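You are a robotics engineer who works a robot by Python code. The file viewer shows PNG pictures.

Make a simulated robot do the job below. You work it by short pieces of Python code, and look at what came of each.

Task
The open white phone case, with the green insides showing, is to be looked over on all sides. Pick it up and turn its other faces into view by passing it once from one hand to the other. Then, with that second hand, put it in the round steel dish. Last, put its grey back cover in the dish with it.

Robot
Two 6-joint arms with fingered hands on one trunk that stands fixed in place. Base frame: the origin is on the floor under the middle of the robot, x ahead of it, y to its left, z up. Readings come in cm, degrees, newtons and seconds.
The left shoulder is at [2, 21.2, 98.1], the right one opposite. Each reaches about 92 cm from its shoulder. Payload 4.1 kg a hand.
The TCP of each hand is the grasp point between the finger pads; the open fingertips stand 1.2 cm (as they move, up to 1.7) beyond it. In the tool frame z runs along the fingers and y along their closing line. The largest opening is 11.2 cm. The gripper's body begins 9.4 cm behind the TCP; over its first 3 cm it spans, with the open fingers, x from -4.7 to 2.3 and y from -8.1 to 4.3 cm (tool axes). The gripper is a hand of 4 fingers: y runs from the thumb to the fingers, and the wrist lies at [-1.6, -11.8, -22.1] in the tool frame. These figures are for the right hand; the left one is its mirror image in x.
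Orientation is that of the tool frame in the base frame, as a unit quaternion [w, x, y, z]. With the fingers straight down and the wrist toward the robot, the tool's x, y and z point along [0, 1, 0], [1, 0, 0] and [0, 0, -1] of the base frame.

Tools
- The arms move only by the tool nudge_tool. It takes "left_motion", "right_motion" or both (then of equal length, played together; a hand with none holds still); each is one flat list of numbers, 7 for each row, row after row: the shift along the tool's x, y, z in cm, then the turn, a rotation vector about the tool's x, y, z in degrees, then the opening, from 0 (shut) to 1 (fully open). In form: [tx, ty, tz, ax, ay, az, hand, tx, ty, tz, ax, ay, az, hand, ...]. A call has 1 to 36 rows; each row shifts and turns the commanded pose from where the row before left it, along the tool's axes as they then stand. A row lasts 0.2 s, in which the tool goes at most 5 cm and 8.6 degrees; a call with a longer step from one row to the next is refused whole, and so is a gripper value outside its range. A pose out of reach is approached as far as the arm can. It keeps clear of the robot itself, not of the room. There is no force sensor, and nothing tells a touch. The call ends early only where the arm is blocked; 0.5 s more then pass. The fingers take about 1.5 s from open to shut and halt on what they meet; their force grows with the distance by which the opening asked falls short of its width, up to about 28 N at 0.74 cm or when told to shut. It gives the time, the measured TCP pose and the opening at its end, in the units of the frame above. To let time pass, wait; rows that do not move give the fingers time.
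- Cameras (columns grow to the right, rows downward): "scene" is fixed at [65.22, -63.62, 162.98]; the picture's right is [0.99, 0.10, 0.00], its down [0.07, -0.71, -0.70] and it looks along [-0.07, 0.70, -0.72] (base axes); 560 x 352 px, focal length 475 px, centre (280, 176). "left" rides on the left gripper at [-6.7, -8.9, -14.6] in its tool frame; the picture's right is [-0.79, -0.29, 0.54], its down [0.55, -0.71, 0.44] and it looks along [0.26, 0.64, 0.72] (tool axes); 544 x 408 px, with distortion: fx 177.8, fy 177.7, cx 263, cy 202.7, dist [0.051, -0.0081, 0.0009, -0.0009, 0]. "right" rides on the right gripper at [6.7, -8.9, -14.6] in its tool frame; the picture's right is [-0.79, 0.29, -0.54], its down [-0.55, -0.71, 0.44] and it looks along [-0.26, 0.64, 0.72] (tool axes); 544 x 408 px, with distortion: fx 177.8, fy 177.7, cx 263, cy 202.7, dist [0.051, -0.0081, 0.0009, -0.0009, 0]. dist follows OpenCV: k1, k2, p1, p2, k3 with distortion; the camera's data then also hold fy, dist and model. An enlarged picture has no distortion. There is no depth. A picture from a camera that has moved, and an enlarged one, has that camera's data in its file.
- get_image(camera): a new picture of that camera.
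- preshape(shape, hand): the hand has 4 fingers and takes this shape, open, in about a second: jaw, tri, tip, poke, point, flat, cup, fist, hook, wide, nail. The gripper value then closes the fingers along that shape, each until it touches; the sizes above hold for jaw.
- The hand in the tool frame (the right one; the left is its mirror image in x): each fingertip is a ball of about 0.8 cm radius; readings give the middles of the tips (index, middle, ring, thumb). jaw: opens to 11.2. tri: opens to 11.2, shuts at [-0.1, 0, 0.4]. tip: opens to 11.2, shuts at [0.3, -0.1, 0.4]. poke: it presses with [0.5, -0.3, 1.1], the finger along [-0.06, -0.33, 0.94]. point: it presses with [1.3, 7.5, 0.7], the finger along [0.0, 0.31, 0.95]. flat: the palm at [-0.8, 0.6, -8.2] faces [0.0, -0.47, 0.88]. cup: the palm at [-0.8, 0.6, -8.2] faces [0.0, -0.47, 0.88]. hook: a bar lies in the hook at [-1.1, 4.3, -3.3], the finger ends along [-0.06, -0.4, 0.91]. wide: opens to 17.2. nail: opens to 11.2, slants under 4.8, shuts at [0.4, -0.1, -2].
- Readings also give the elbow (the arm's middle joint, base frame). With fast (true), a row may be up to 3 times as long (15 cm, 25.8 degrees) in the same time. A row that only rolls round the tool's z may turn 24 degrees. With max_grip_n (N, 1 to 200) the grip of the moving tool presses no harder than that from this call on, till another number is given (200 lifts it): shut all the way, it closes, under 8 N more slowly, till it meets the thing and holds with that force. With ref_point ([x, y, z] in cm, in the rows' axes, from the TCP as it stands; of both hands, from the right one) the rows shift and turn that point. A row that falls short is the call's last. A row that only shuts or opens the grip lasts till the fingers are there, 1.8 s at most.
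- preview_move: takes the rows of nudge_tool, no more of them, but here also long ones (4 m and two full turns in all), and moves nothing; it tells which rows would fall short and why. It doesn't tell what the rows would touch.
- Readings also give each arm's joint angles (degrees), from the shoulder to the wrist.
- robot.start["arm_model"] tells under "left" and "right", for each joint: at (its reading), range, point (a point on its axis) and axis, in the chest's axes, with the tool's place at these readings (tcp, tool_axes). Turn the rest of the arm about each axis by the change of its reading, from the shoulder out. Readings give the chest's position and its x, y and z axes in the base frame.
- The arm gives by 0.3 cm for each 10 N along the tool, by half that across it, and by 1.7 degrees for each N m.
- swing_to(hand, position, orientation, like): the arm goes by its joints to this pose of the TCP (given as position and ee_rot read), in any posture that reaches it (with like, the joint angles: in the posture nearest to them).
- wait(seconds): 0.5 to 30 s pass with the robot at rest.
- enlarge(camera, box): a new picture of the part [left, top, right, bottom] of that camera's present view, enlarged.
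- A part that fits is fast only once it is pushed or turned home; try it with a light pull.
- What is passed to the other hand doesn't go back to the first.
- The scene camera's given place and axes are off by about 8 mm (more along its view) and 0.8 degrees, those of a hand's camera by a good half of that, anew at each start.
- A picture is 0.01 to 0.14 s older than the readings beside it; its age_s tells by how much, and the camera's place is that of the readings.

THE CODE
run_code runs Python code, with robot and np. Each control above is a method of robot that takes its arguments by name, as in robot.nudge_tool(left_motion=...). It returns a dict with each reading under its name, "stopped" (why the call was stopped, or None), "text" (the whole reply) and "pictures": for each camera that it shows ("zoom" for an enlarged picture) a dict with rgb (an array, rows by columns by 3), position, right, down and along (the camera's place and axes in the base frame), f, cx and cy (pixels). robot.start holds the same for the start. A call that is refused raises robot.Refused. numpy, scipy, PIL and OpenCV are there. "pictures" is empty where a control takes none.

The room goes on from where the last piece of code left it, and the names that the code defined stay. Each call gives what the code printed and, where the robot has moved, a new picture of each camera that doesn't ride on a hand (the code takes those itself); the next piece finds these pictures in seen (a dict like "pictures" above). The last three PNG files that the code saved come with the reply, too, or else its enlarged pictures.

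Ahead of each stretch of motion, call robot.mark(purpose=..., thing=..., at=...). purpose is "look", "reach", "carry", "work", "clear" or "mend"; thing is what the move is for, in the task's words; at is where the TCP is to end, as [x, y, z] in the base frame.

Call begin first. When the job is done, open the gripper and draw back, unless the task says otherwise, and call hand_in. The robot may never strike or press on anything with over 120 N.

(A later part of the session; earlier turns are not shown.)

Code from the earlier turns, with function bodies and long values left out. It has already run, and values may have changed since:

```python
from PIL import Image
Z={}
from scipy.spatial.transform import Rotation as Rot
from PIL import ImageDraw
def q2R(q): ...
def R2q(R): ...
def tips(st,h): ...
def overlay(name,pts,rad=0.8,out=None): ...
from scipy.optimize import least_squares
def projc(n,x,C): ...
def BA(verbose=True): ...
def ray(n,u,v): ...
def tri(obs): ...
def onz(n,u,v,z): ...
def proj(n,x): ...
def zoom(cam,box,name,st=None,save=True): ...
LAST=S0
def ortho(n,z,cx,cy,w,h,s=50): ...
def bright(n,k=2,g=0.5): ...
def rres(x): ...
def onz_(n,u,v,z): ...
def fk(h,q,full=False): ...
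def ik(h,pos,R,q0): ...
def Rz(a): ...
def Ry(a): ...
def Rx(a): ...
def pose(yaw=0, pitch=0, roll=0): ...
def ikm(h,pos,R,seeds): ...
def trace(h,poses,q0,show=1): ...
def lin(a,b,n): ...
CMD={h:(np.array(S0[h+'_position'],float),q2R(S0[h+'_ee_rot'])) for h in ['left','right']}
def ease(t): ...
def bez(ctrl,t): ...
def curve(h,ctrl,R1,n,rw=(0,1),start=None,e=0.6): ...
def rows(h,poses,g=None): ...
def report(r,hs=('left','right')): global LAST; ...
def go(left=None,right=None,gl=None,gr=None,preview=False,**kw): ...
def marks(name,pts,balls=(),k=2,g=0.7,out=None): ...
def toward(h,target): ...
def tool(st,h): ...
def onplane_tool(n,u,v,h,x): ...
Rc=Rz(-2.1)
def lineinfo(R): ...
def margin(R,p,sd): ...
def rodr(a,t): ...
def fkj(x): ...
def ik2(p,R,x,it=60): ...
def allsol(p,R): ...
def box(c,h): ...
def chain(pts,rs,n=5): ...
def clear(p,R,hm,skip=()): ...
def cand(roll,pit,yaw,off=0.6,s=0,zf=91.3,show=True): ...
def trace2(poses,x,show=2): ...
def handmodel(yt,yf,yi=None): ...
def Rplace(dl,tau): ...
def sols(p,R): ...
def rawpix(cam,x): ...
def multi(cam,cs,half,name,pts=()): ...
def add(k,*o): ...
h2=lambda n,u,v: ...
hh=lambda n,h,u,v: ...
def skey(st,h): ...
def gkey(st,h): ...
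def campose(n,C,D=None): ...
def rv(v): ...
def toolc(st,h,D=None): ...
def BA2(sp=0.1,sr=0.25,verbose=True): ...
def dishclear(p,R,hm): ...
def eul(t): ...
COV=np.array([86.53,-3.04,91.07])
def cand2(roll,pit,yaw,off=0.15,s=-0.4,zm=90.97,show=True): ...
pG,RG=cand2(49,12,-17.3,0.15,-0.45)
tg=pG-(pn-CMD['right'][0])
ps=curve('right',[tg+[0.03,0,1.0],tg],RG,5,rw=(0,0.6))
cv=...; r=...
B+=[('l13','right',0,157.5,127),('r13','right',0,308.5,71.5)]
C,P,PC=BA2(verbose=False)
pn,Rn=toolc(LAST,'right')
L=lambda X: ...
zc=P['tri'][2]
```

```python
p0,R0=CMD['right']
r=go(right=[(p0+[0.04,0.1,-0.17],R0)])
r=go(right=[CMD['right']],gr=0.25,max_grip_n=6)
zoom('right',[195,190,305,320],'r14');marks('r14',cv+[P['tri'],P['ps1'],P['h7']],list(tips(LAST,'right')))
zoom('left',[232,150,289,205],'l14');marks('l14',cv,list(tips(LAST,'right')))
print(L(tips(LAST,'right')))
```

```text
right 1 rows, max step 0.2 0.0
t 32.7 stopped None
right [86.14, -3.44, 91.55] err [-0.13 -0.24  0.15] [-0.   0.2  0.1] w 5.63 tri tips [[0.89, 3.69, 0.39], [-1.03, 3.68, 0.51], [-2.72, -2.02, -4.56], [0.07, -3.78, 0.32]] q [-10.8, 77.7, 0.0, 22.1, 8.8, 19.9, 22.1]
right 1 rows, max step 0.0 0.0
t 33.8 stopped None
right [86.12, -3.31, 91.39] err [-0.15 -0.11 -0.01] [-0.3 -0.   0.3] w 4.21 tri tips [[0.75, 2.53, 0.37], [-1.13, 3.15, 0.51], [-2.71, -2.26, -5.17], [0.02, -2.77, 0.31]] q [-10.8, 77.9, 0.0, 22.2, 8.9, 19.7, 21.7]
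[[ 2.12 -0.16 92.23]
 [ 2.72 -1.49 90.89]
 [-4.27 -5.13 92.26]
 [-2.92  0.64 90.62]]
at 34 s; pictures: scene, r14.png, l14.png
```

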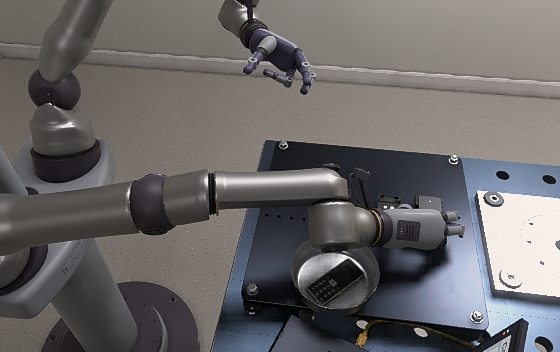

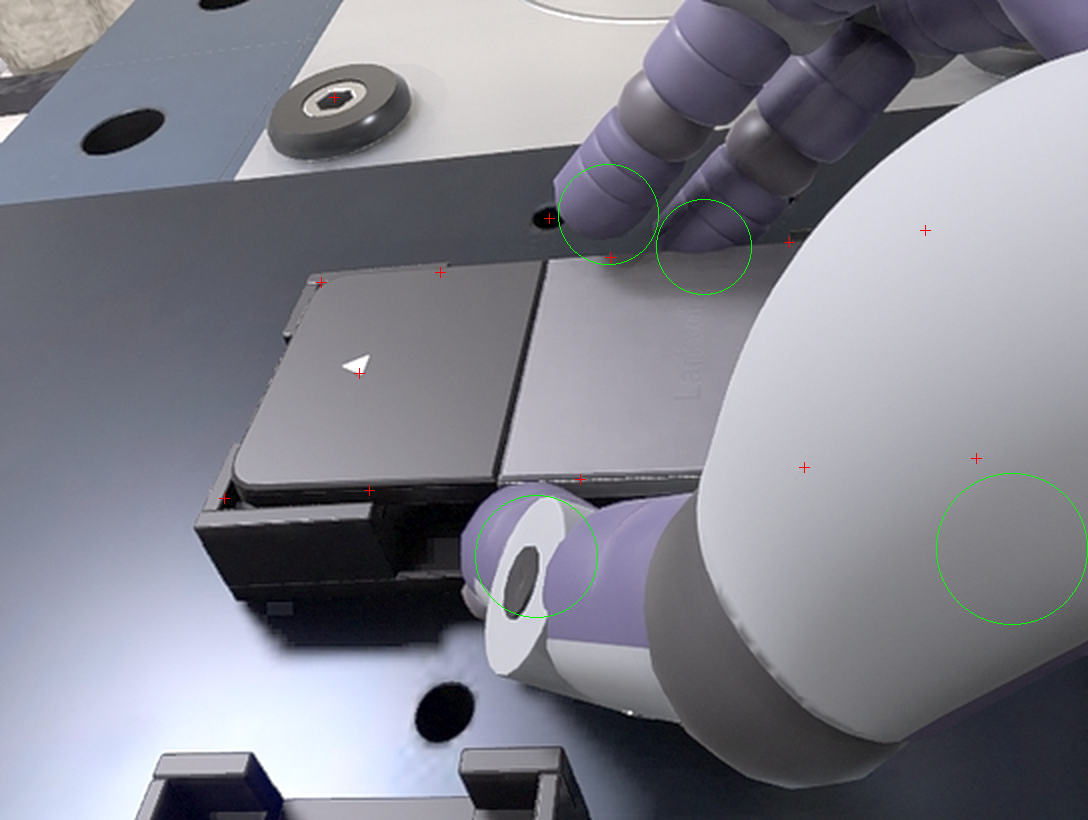

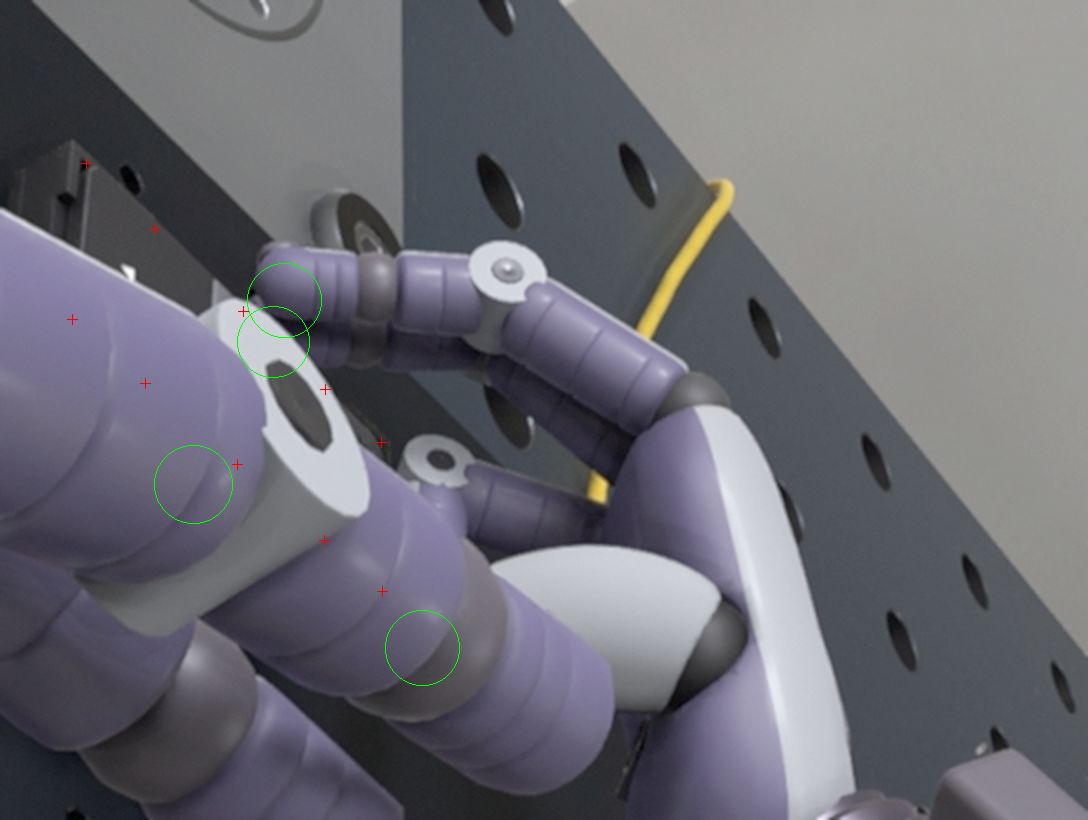

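```python
p0,R0=CMD['right']
robot.mark(purpose='carry',thing='grey back cover',at=[67.3,-17.0,92.0])
ps=[(p0+[dx,0,dz],R0) for dx,dz in [(0,.3),(0,.75),(-.05,1.3),(-.15,1.9),(-.3,2.4)]]
r=go(right=ps)
zoom('right',[195,190,305,320],'r15');marks('r15',[P['ps1'],P['h7']],list(tips(LAST,'right')))
zoom('left',[228,145,295,205],'l15');marks('l15',cv,list(tips(LAST,'right')))
zoom('scene',[380,170,475,255],'s15');marks('s15',cv,list(tips(LAST,'right')))
print(L(tips(LAST,'right')))
```

```text
right 5 rows, max step 0.61 0.0
t 35.2 stopped None
right [85.94, -3.32, 93.9] err [-0.03 -0.12  0.1 ] [-0.2 -0.1  0.2] w 2.91 tri tips [[0.79, 2.29, 0.4], [-1.13, 2.24, 0.44], [-2.73, -2.1, -4.55], [0.01, -2.24, 0.27]] q [-11.6, 75.0, 0.0, 24.8, 6.7, 19.8, 24.3]
[[ 1.730e+00 -7.000e-02  9.471e+01]
 [ 1.660e+00 -1.330e+00  9.326e+01]
 [-4.100e+00 -4.760e+00  9.437e+01]
 [-2.610e+00  4.600e-01  9.326e+01]]
at 35 s; pictures: scene, r15.png, l15.png, s15.png
```

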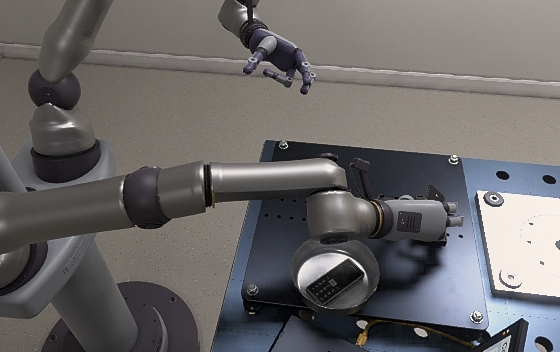

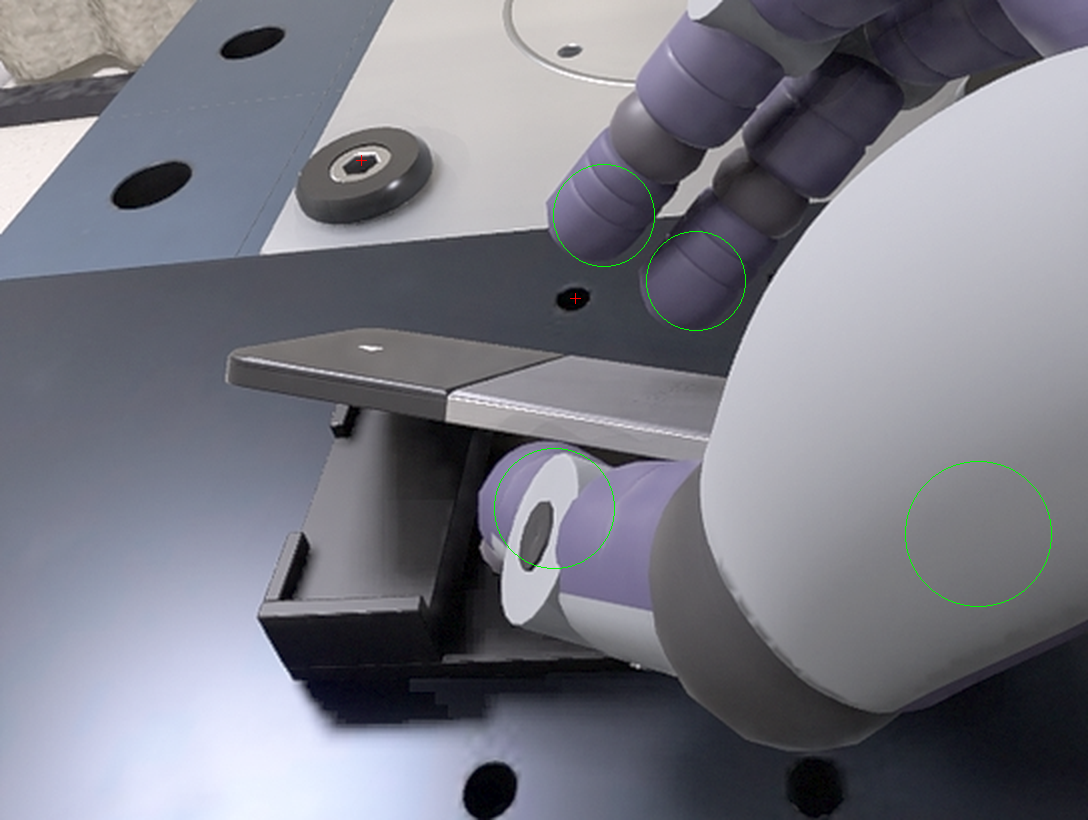

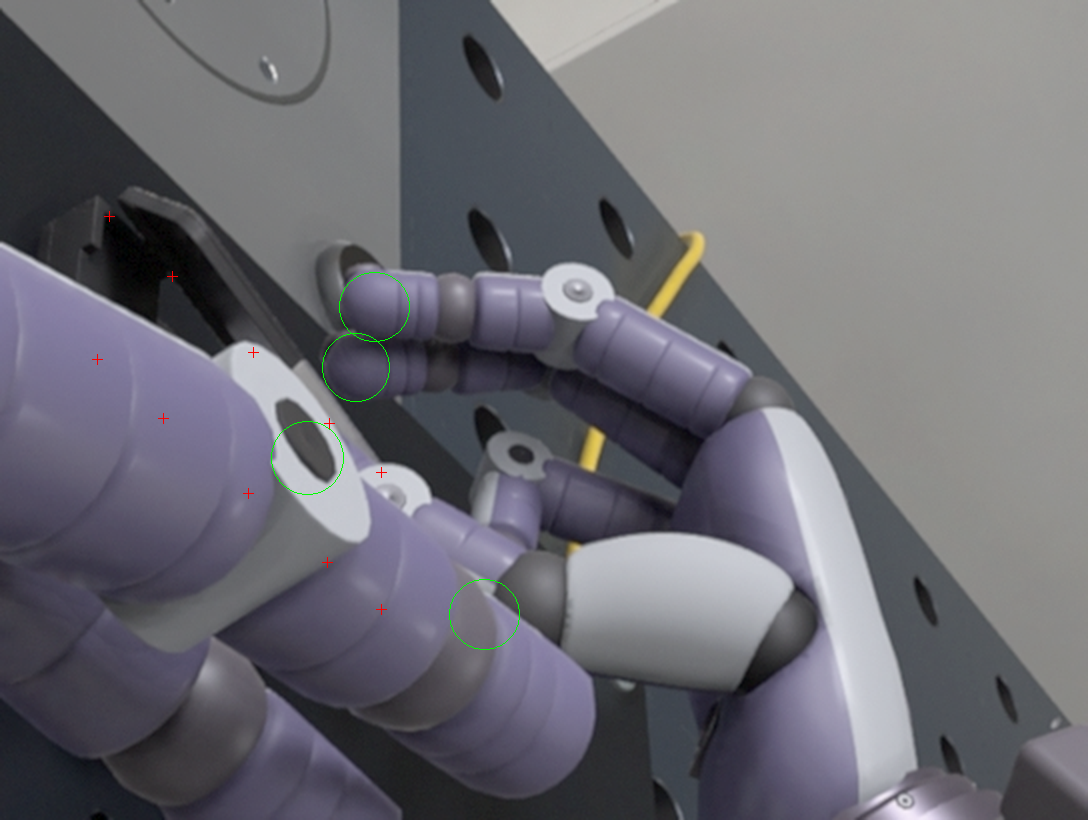

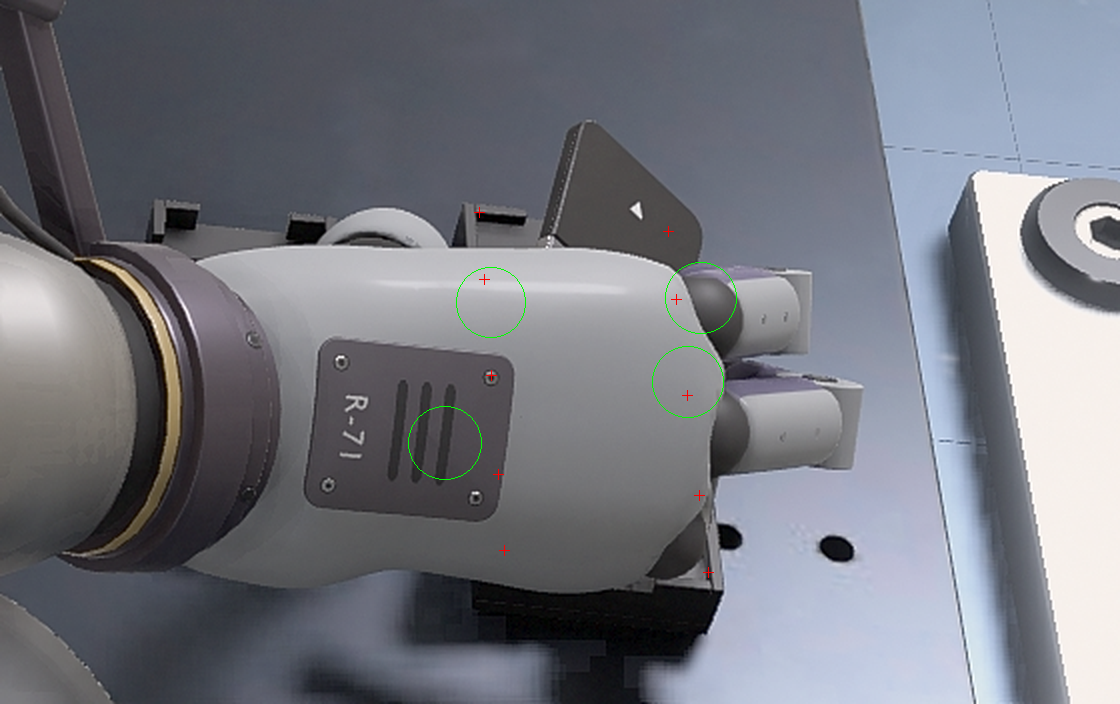

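```python
add('ps1',h2('r15',361,164));add('h7',h2('r15',573,299))
zoom('scene',[415,178,455,212],'s15b');marks('s15b',[],[],g=0.5)
zoom('right',[203,232,285,290],'r15b');marks('r15b',[],[],g=0.55)
zoom('left',[228,152,262,182],'l15b');marks('l15b',[],[],g=0.45)
```

```text
at 35 s; pictures: s15b.png, r15b.png, l15b.png
```

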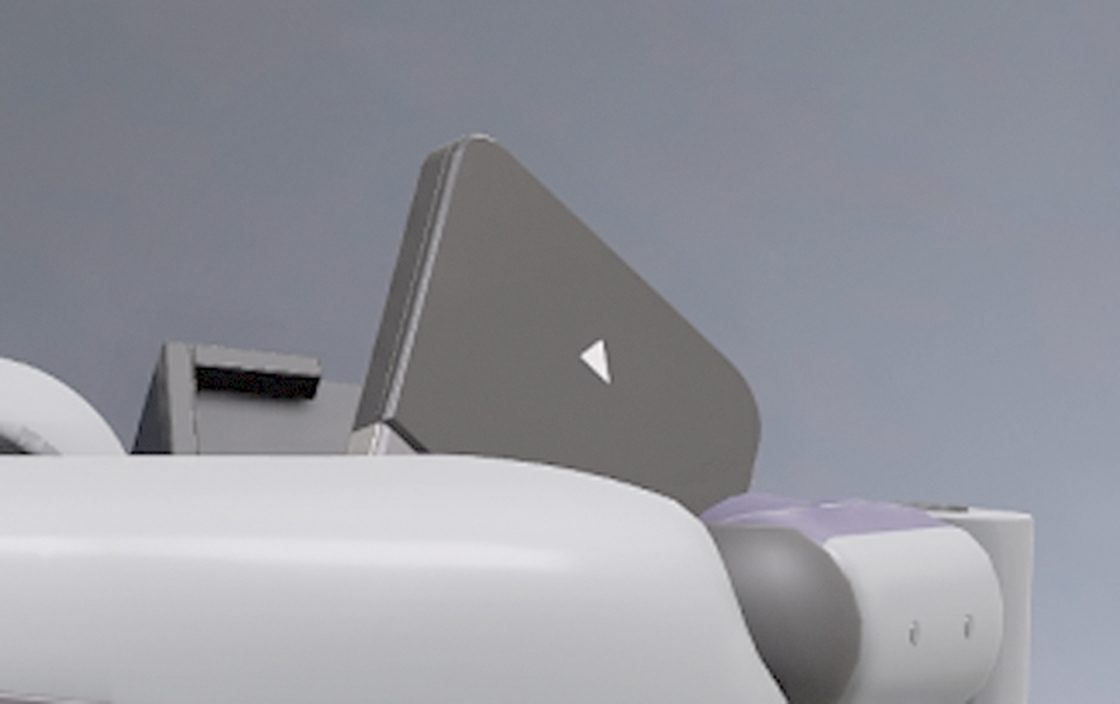

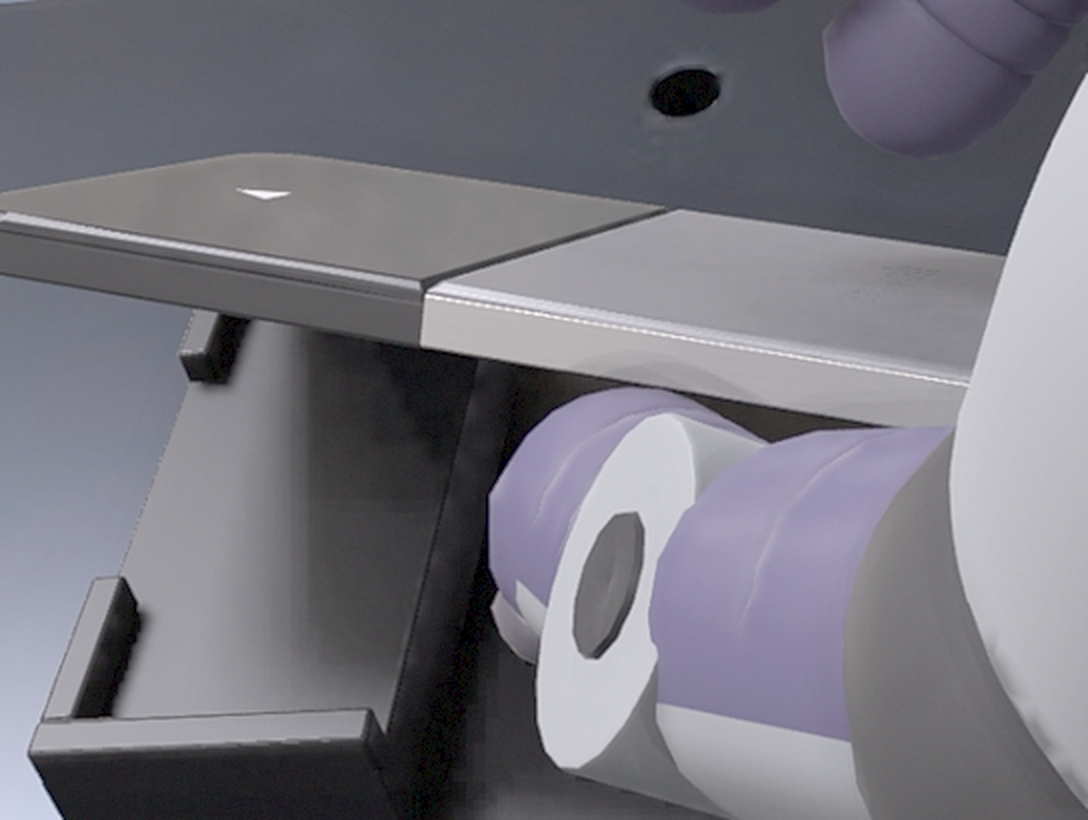

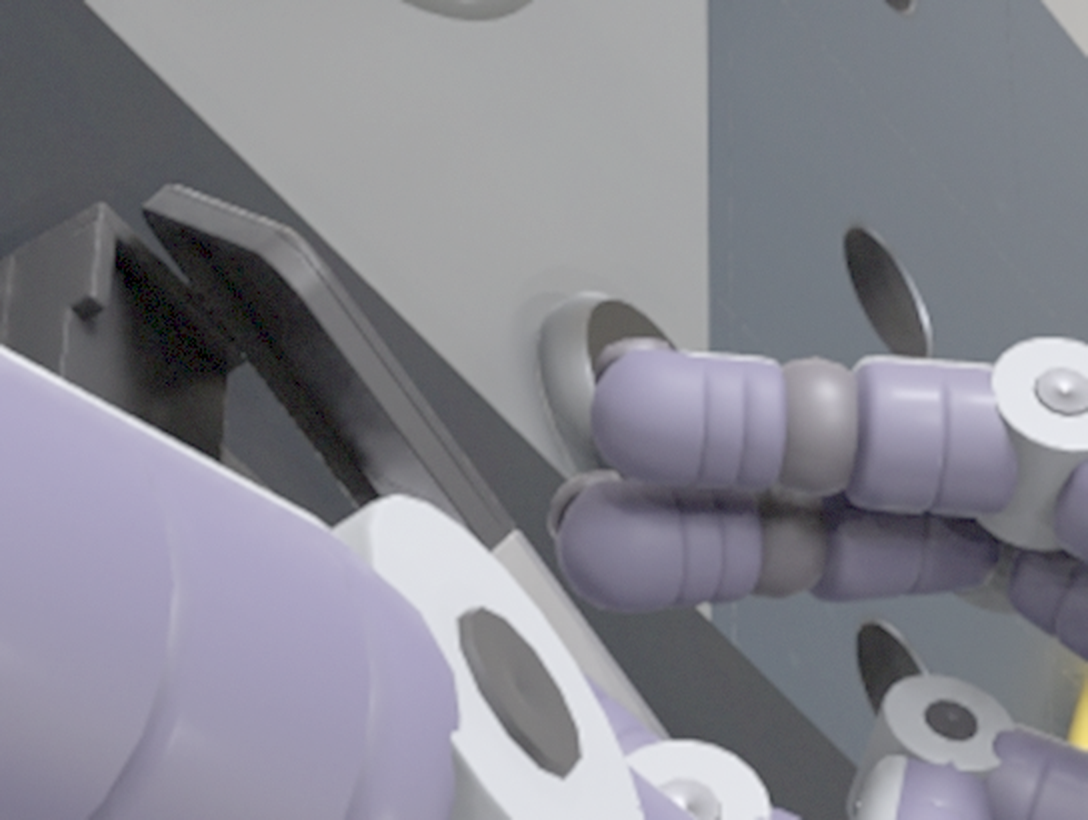

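```python
zoom('scene',[405,222,460,256],'s15c');marks('s15c',[],[],g=0.4)
zoom('left',[245,170,285,205],'l15c');marks('l15c',[],[],g=0.45)
Image.fromarray(robot.get_image(camera='right')['pictures']['right']['rgb']).resize((1088,816)).save('right.png')
```

```text
at 35 s; pictures: s15c.png, l15c.png, right.png
```

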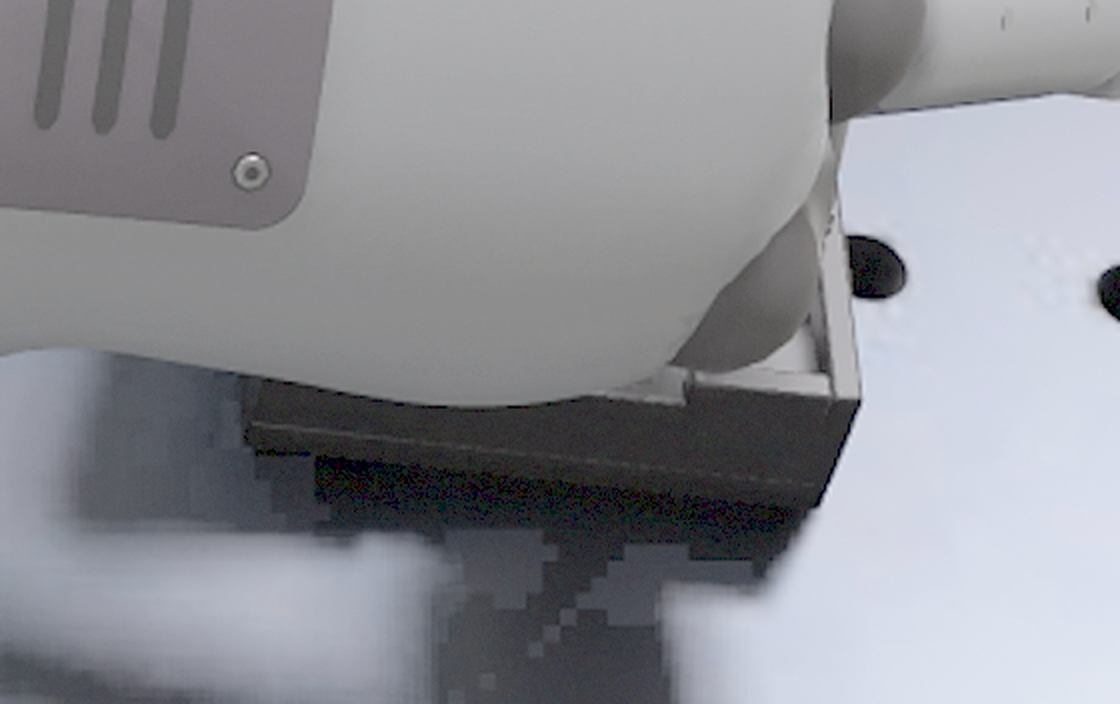

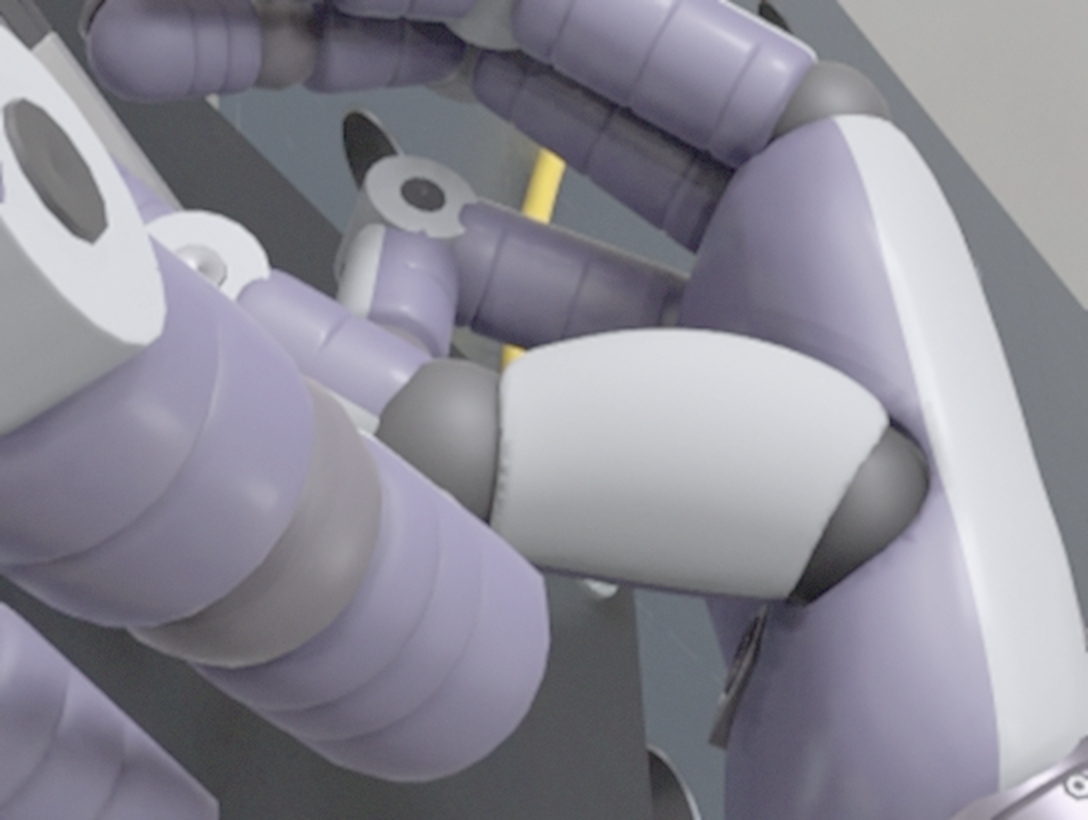

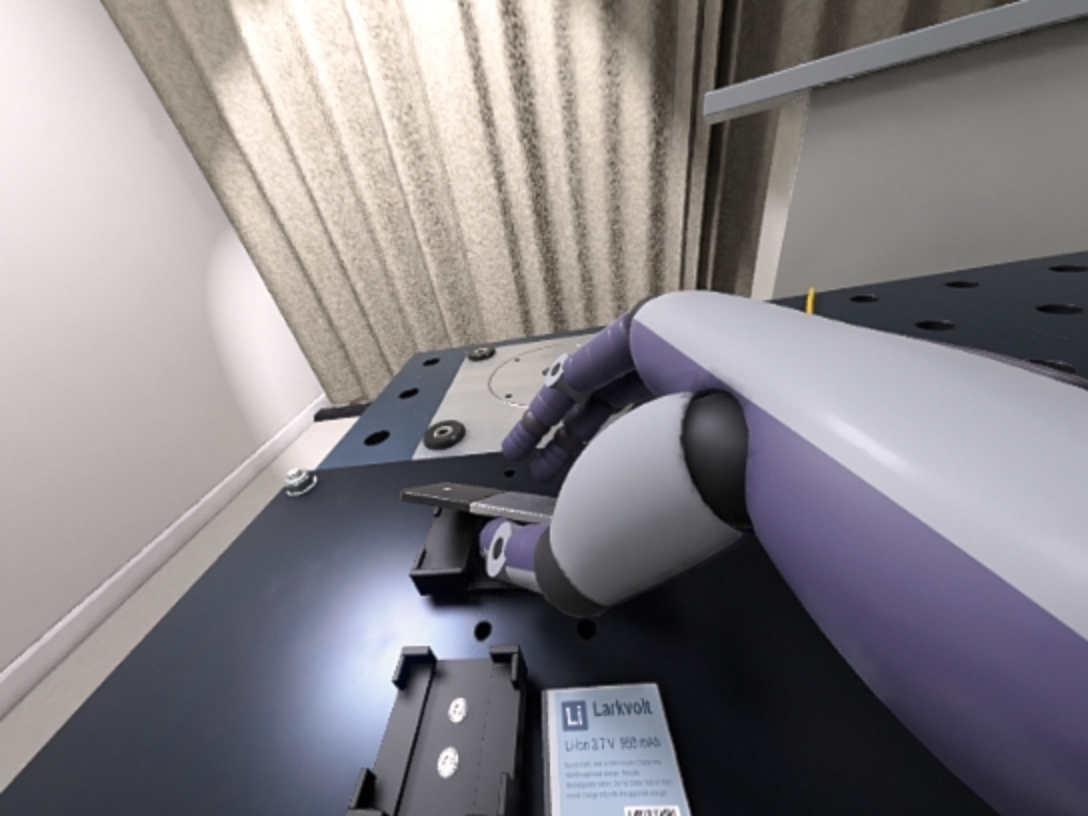

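```python
CP={'tri':[0.03,3.76,0],'dn':[-2.2,1.13,-0.02],'db':[-2.23,1.13,-0.42],'df':[2.2,1.13,0]}
def outline(z=0,n=5):
    o=[]
    for cx,cy,a0 in [(1.63,4.5,0),(-1.63,4.5,90),(-1.63,-4.5,180),(1.63,-4.5,270)]:
        for a in np.radians(np.linspace(a0,a0+90,n)): o.append([cx+.6*np.cos(a),cy+.6*np.sin(a),z])
    return np.array(o)
def fitcover(obs,x0=None):
    def f(x):
        R=rv(x[3:]);r=[]
        for k,n,u,v in obs:
            uv,w=projc(n,x[:3]+R@np.array(CP[k]),C);r+=list((uv-[u/2,v/2])*w/Z[n]['f'])
        return r
    s=least_squares(f,x0 if x0 is not None else [87,-3,92.5,10,30,0]);print('res',np.round(s.fun,2));return s.x[:3],rv(s.x[3:])
def drawcover(name,pc,Rcv,balls=(),g=0.55):
    im=Image.fromarray(bright(name,2,g));d=ImageDraw.Draw(im)
    for z,c in [(0,'red'),(-.42,'cyan')]:
        uv=[tuple(proj(name,pc+Rcv@q)*2) for q in outline(z)];d.line(uv+uv[:1],fill=c)
    for x in balls:
        uv,w=projc(name,x,C);u,v=uv*2;r=2*Z[name]['f']*0.8/w;d.ellipse([u-r,v-r,u+r,v+r],outline='lime')
    im.save(name+'.png')
add('h7',h2('r15b',685,92))
C,P,PC=BA2(verbose=False);print(PC[gkey(LAST,'right')].round(2))
pc,Rcv=fitcover([('tri','s15b',599,360),('dn','s15b',388,420),('db','s15b',353,431),('tri','r15b',266,193),('dn','r15b',428,287),('db','r15b',421,345),('df','r15b',678,210),('dn','l15b',516,533),('db','l15b',494,552)])
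print(L(pc),(Rc.T@Rcv).round(2))
print('corners (under side)',L(pc+np.array([[a,b,-.42] for a in (-2.1,2.1) for b in (-4.95,4.95)])@Rcv.T))
pn,Rn=toolc(LAST,'right');T=pn+np.array(LAST['right_fingertips'])@Rn.T
print('tips',L(T),'in cover frame',((T-pc)@Rcv).round(2))
print('cover axes in tool',(Rn.T@Rcv).round(2),(Rn.T@(pc-pn)).round(2))
drawcover('s15',pc,Rcv,T);drawcover('r15',pc,Rcv,T);drawcover('l15',pc,Rcv,T)
```

```text
[ 0.08  0.05  0.02 -0.06 -0.18  0.01]
res [-0.02 -0.01 -0.01 -0.02 -0.02 -0.02  0.04 -0.01  0.03 -0.03  0.02 -0.01
 -0.02 -0.   -0.   -0.03 -0.05  0.02]
[8.000e-02 4.500e-01 9.282e+01] [[ 0.76  0.24  0.61]
 [-0.16  0.97 -0.19]
 [-0.63  0.05  0.77]]
corners (under side) [[-2.97 -3.93 93.58]
 [-0.56  5.66 94.06]
 [ 0.21 -4.6  90.92]
 [ 2.62  4.99 91.4 ]]
tips [[ 1.800e+00 -2.000e-02  9.473e+01]
 [ 1.740e+00 -1.280e+00  9.328e+01]
 [-4.030e+00 -4.710e+00  9.438e+01]
 [-2.530e+00  5.100e-01  9.327e+01]] in cover frame [[ 0.17  0.06  2.61]
 [ 1.24 -1.25  1.69]
 [-3.28 -5.93 -0.29]
 [-2.27 -0.56 -1.24]]
cover axes in tool [[-0.56  0.7   0.45]
 [ 0.62 -0.    0.79]
 [ 0.55  0.72 -0.43]] [-0.33  0.14  1.38]
at 35 s; pictures: s15.png, r15.png, l15.png
```

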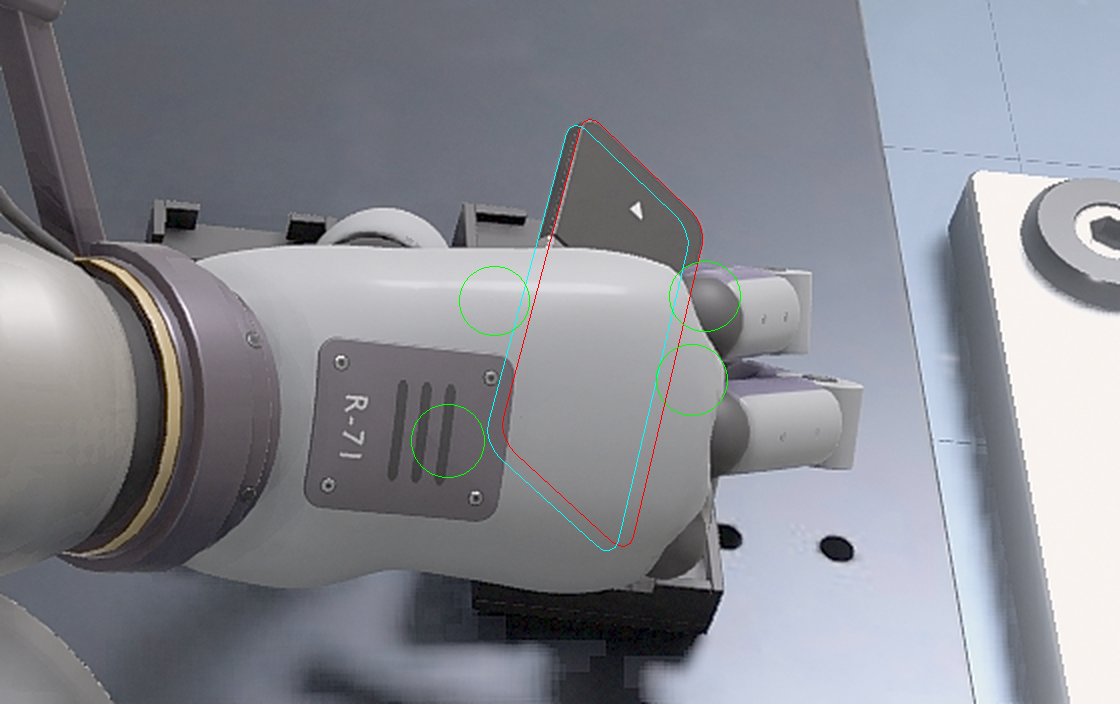

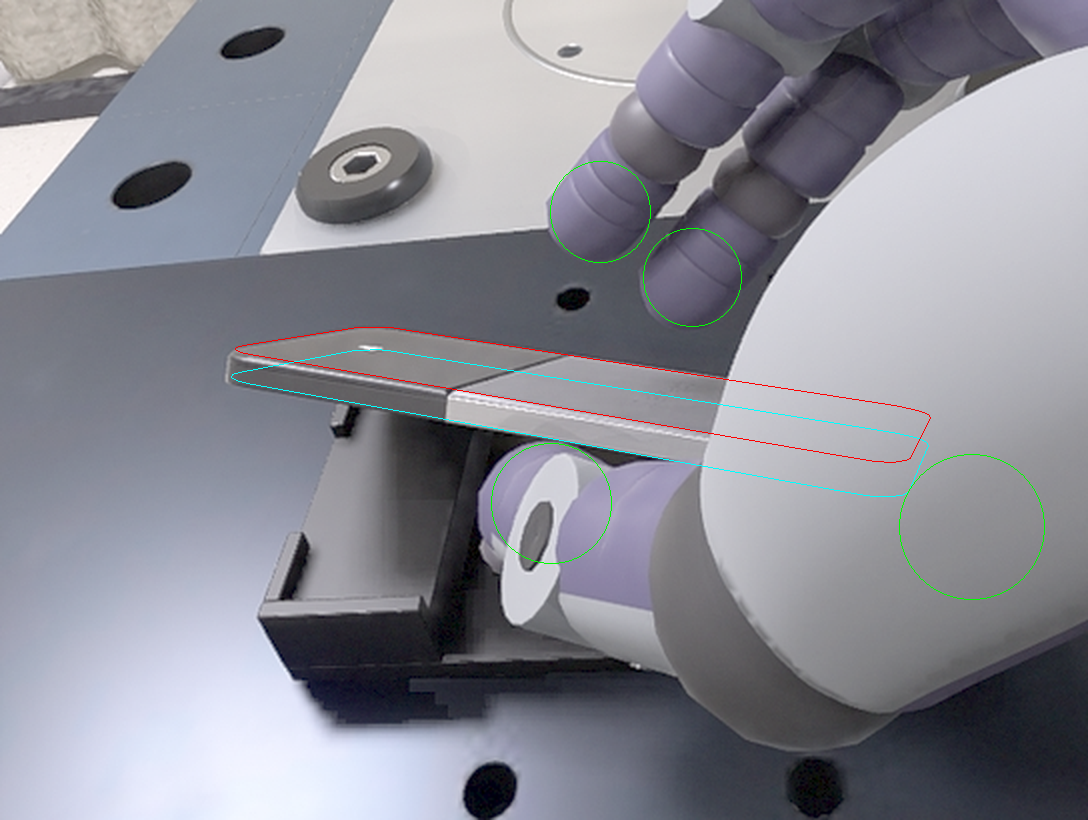

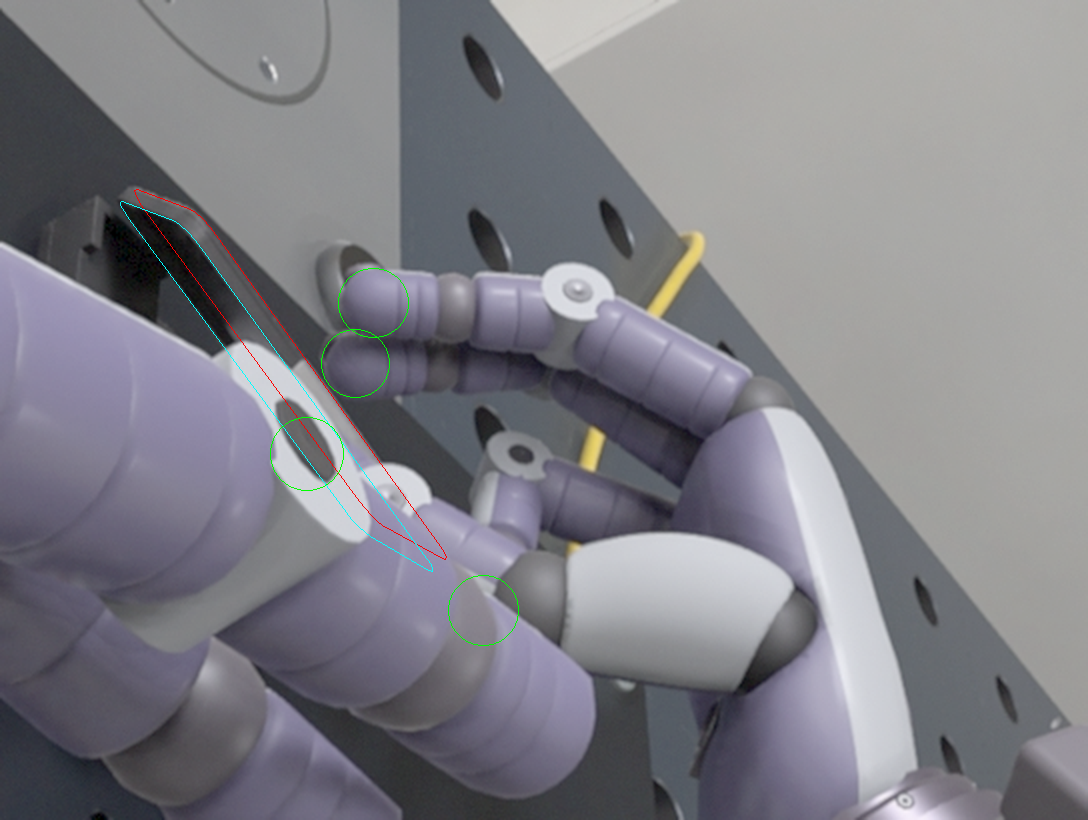

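```python
p0,R0=CMD['right']
robot.mark(purpose='mend',thing='grey back cover',at=[float(x) for x in p0+[0,0,-0.3]])
ps=[(p0+R0[:,1]*dy,R0) for dy in (-0.15,-0.3,-0.3,-0.25)]
r=go(right=ps,gr=[0.22,0.185,0.15,0.12],max_grip_n=4)
def look3(i):
    T=list(tips(LAST,'right'))
    zoom('right',[195,190,305,320],'r%d'%i);marks('r%d'%i,[P['ps1'],P['h7']],T)
    zoom('left',[228,145,295,205],'l%d'%i);marks('l%d'%i,[],T,g=0.5)
    zoom('scene',[380,165,475,255],'s%d'%i);marks('s%d'%i,[],T,g=0.5)
    print(L(tips(LAST,'right')).tolist())
look3(16)
```

```text
right 4 rows, max step 0.15 0.0
t 37.2 stopped None
right [85.69, -3.23, 93.86] err [-0.04 -0.11  0.11] [-0.2  0.   0.1] w 1.69 tri tips [[0.71, 1.49, 0.45], [-1.09, 1.51, 0.39], [-2.68, -2.28, -5.09], [-0.01, -1.28, 0.21]] q [-11.7, 73.6, 0.0, 28.1, 7.1, 17.9, 23.9]
[[0.74, 0.19, 94.4], [0.7, -1.07, 93.12], [-4.71, -4.97, 94.7], [-1.97, 0.24, 93.45]]
at 37 s; pictures: scene, r16.png, l16.png, s16.png
```

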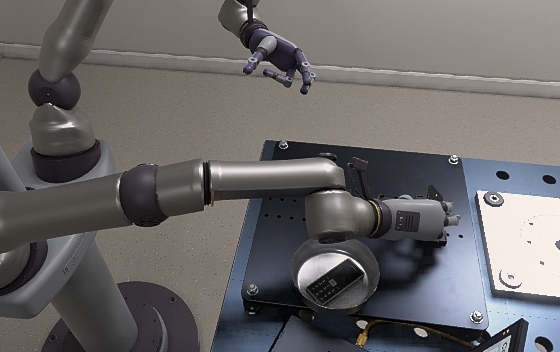

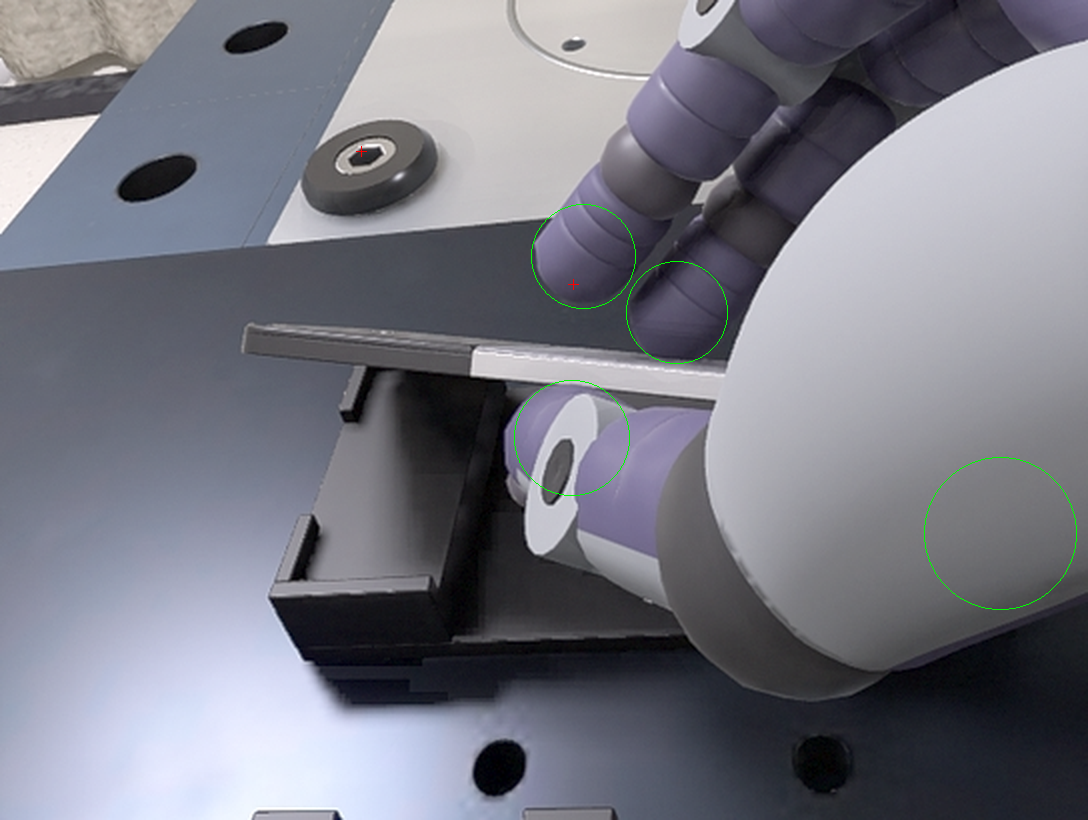

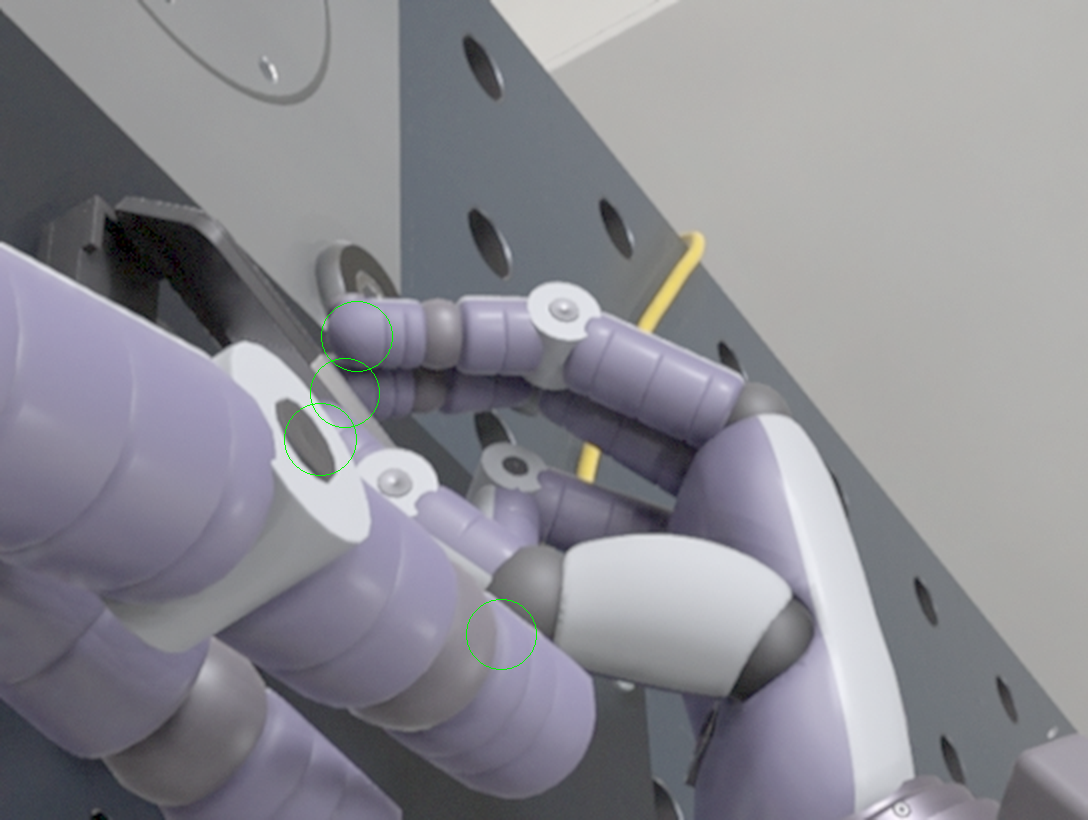

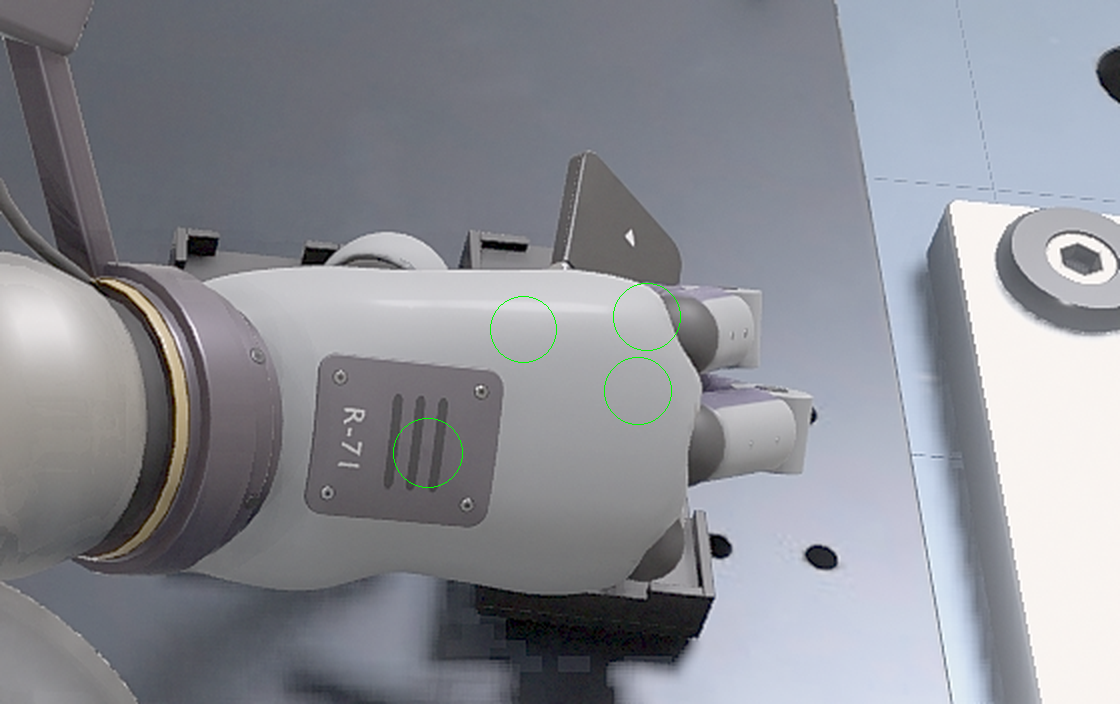

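```python
pc,Rcv=fitcover([('tri','s16',631,238),('dn','s16',567,265),('tri','r16',386,332),('dn','r16',475,346),('db','r16',471,376),('dn','l16',322,354),('db','l16',311,362)],list(pc)+list(np.degrees(Rot.from_matrix(Rcv).as_rotvec())))
def coverinfo():
    print('centre',L(pc).tolist(),'axes',(Rc.T@Rcv).round(2).tolist())
    print('corners (under side)',L(pc+np.array([[a,b,-.42] for a in (-2.1,2.1) for b in (-4.95,4.95)])@Rcv.T).tolist())
    pn,Rn=toolc(LAST,'right');T=pn+np.array(LAST['right_fingertips'])@Rn.T
    print('tips in cover frame',((T-pc)@Rcv).round(2).tolist())
    print('cover axes in tool',(Rn.T@Rcv).round(2).tolist(),(Rn.T@(pc-pn)).round(2));return T
T=coverinfo()
drawcover('s16',pc,Rcv,T);drawcover('r16',pc,Rcv,T);drawcover('l16',pc,Rcv,T)
```

```text
res [ 0.    0.07  0.02 -0.   -0.07 -0.03 -0.01 -0.04 -0.05 -0.06 -0.02  0.02
 -0.02  0.11]
centre [0.09, 0.32, 92.66] axes [[0.63, 0.23, 0.75], [-0.07, 0.97, -0.24], [-0.78, 0.1, 0.62]]
corners (under side) [[-2.67, -4.23, 93.55], [-0.4, 5.36, 94.5], [-0.04, -4.53, 90.29], [2.23, 5.06, 91.24]]
tips in cover frame [[-0.95, 0.2, 1.6], [0.12, -1.16, 1.07], [-4.21, -6.03, -1.05], [-1.9, -0.47, -1.03]]
cover axes in tool [[-0.61, 0.73, 0.31], [0.45, -0.01, 0.89], [0.66, 0.68, -0.32]] [-0.5   0.49  1.45]
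at 37 s; pictures: s16.png, r16.png, l16.png
```

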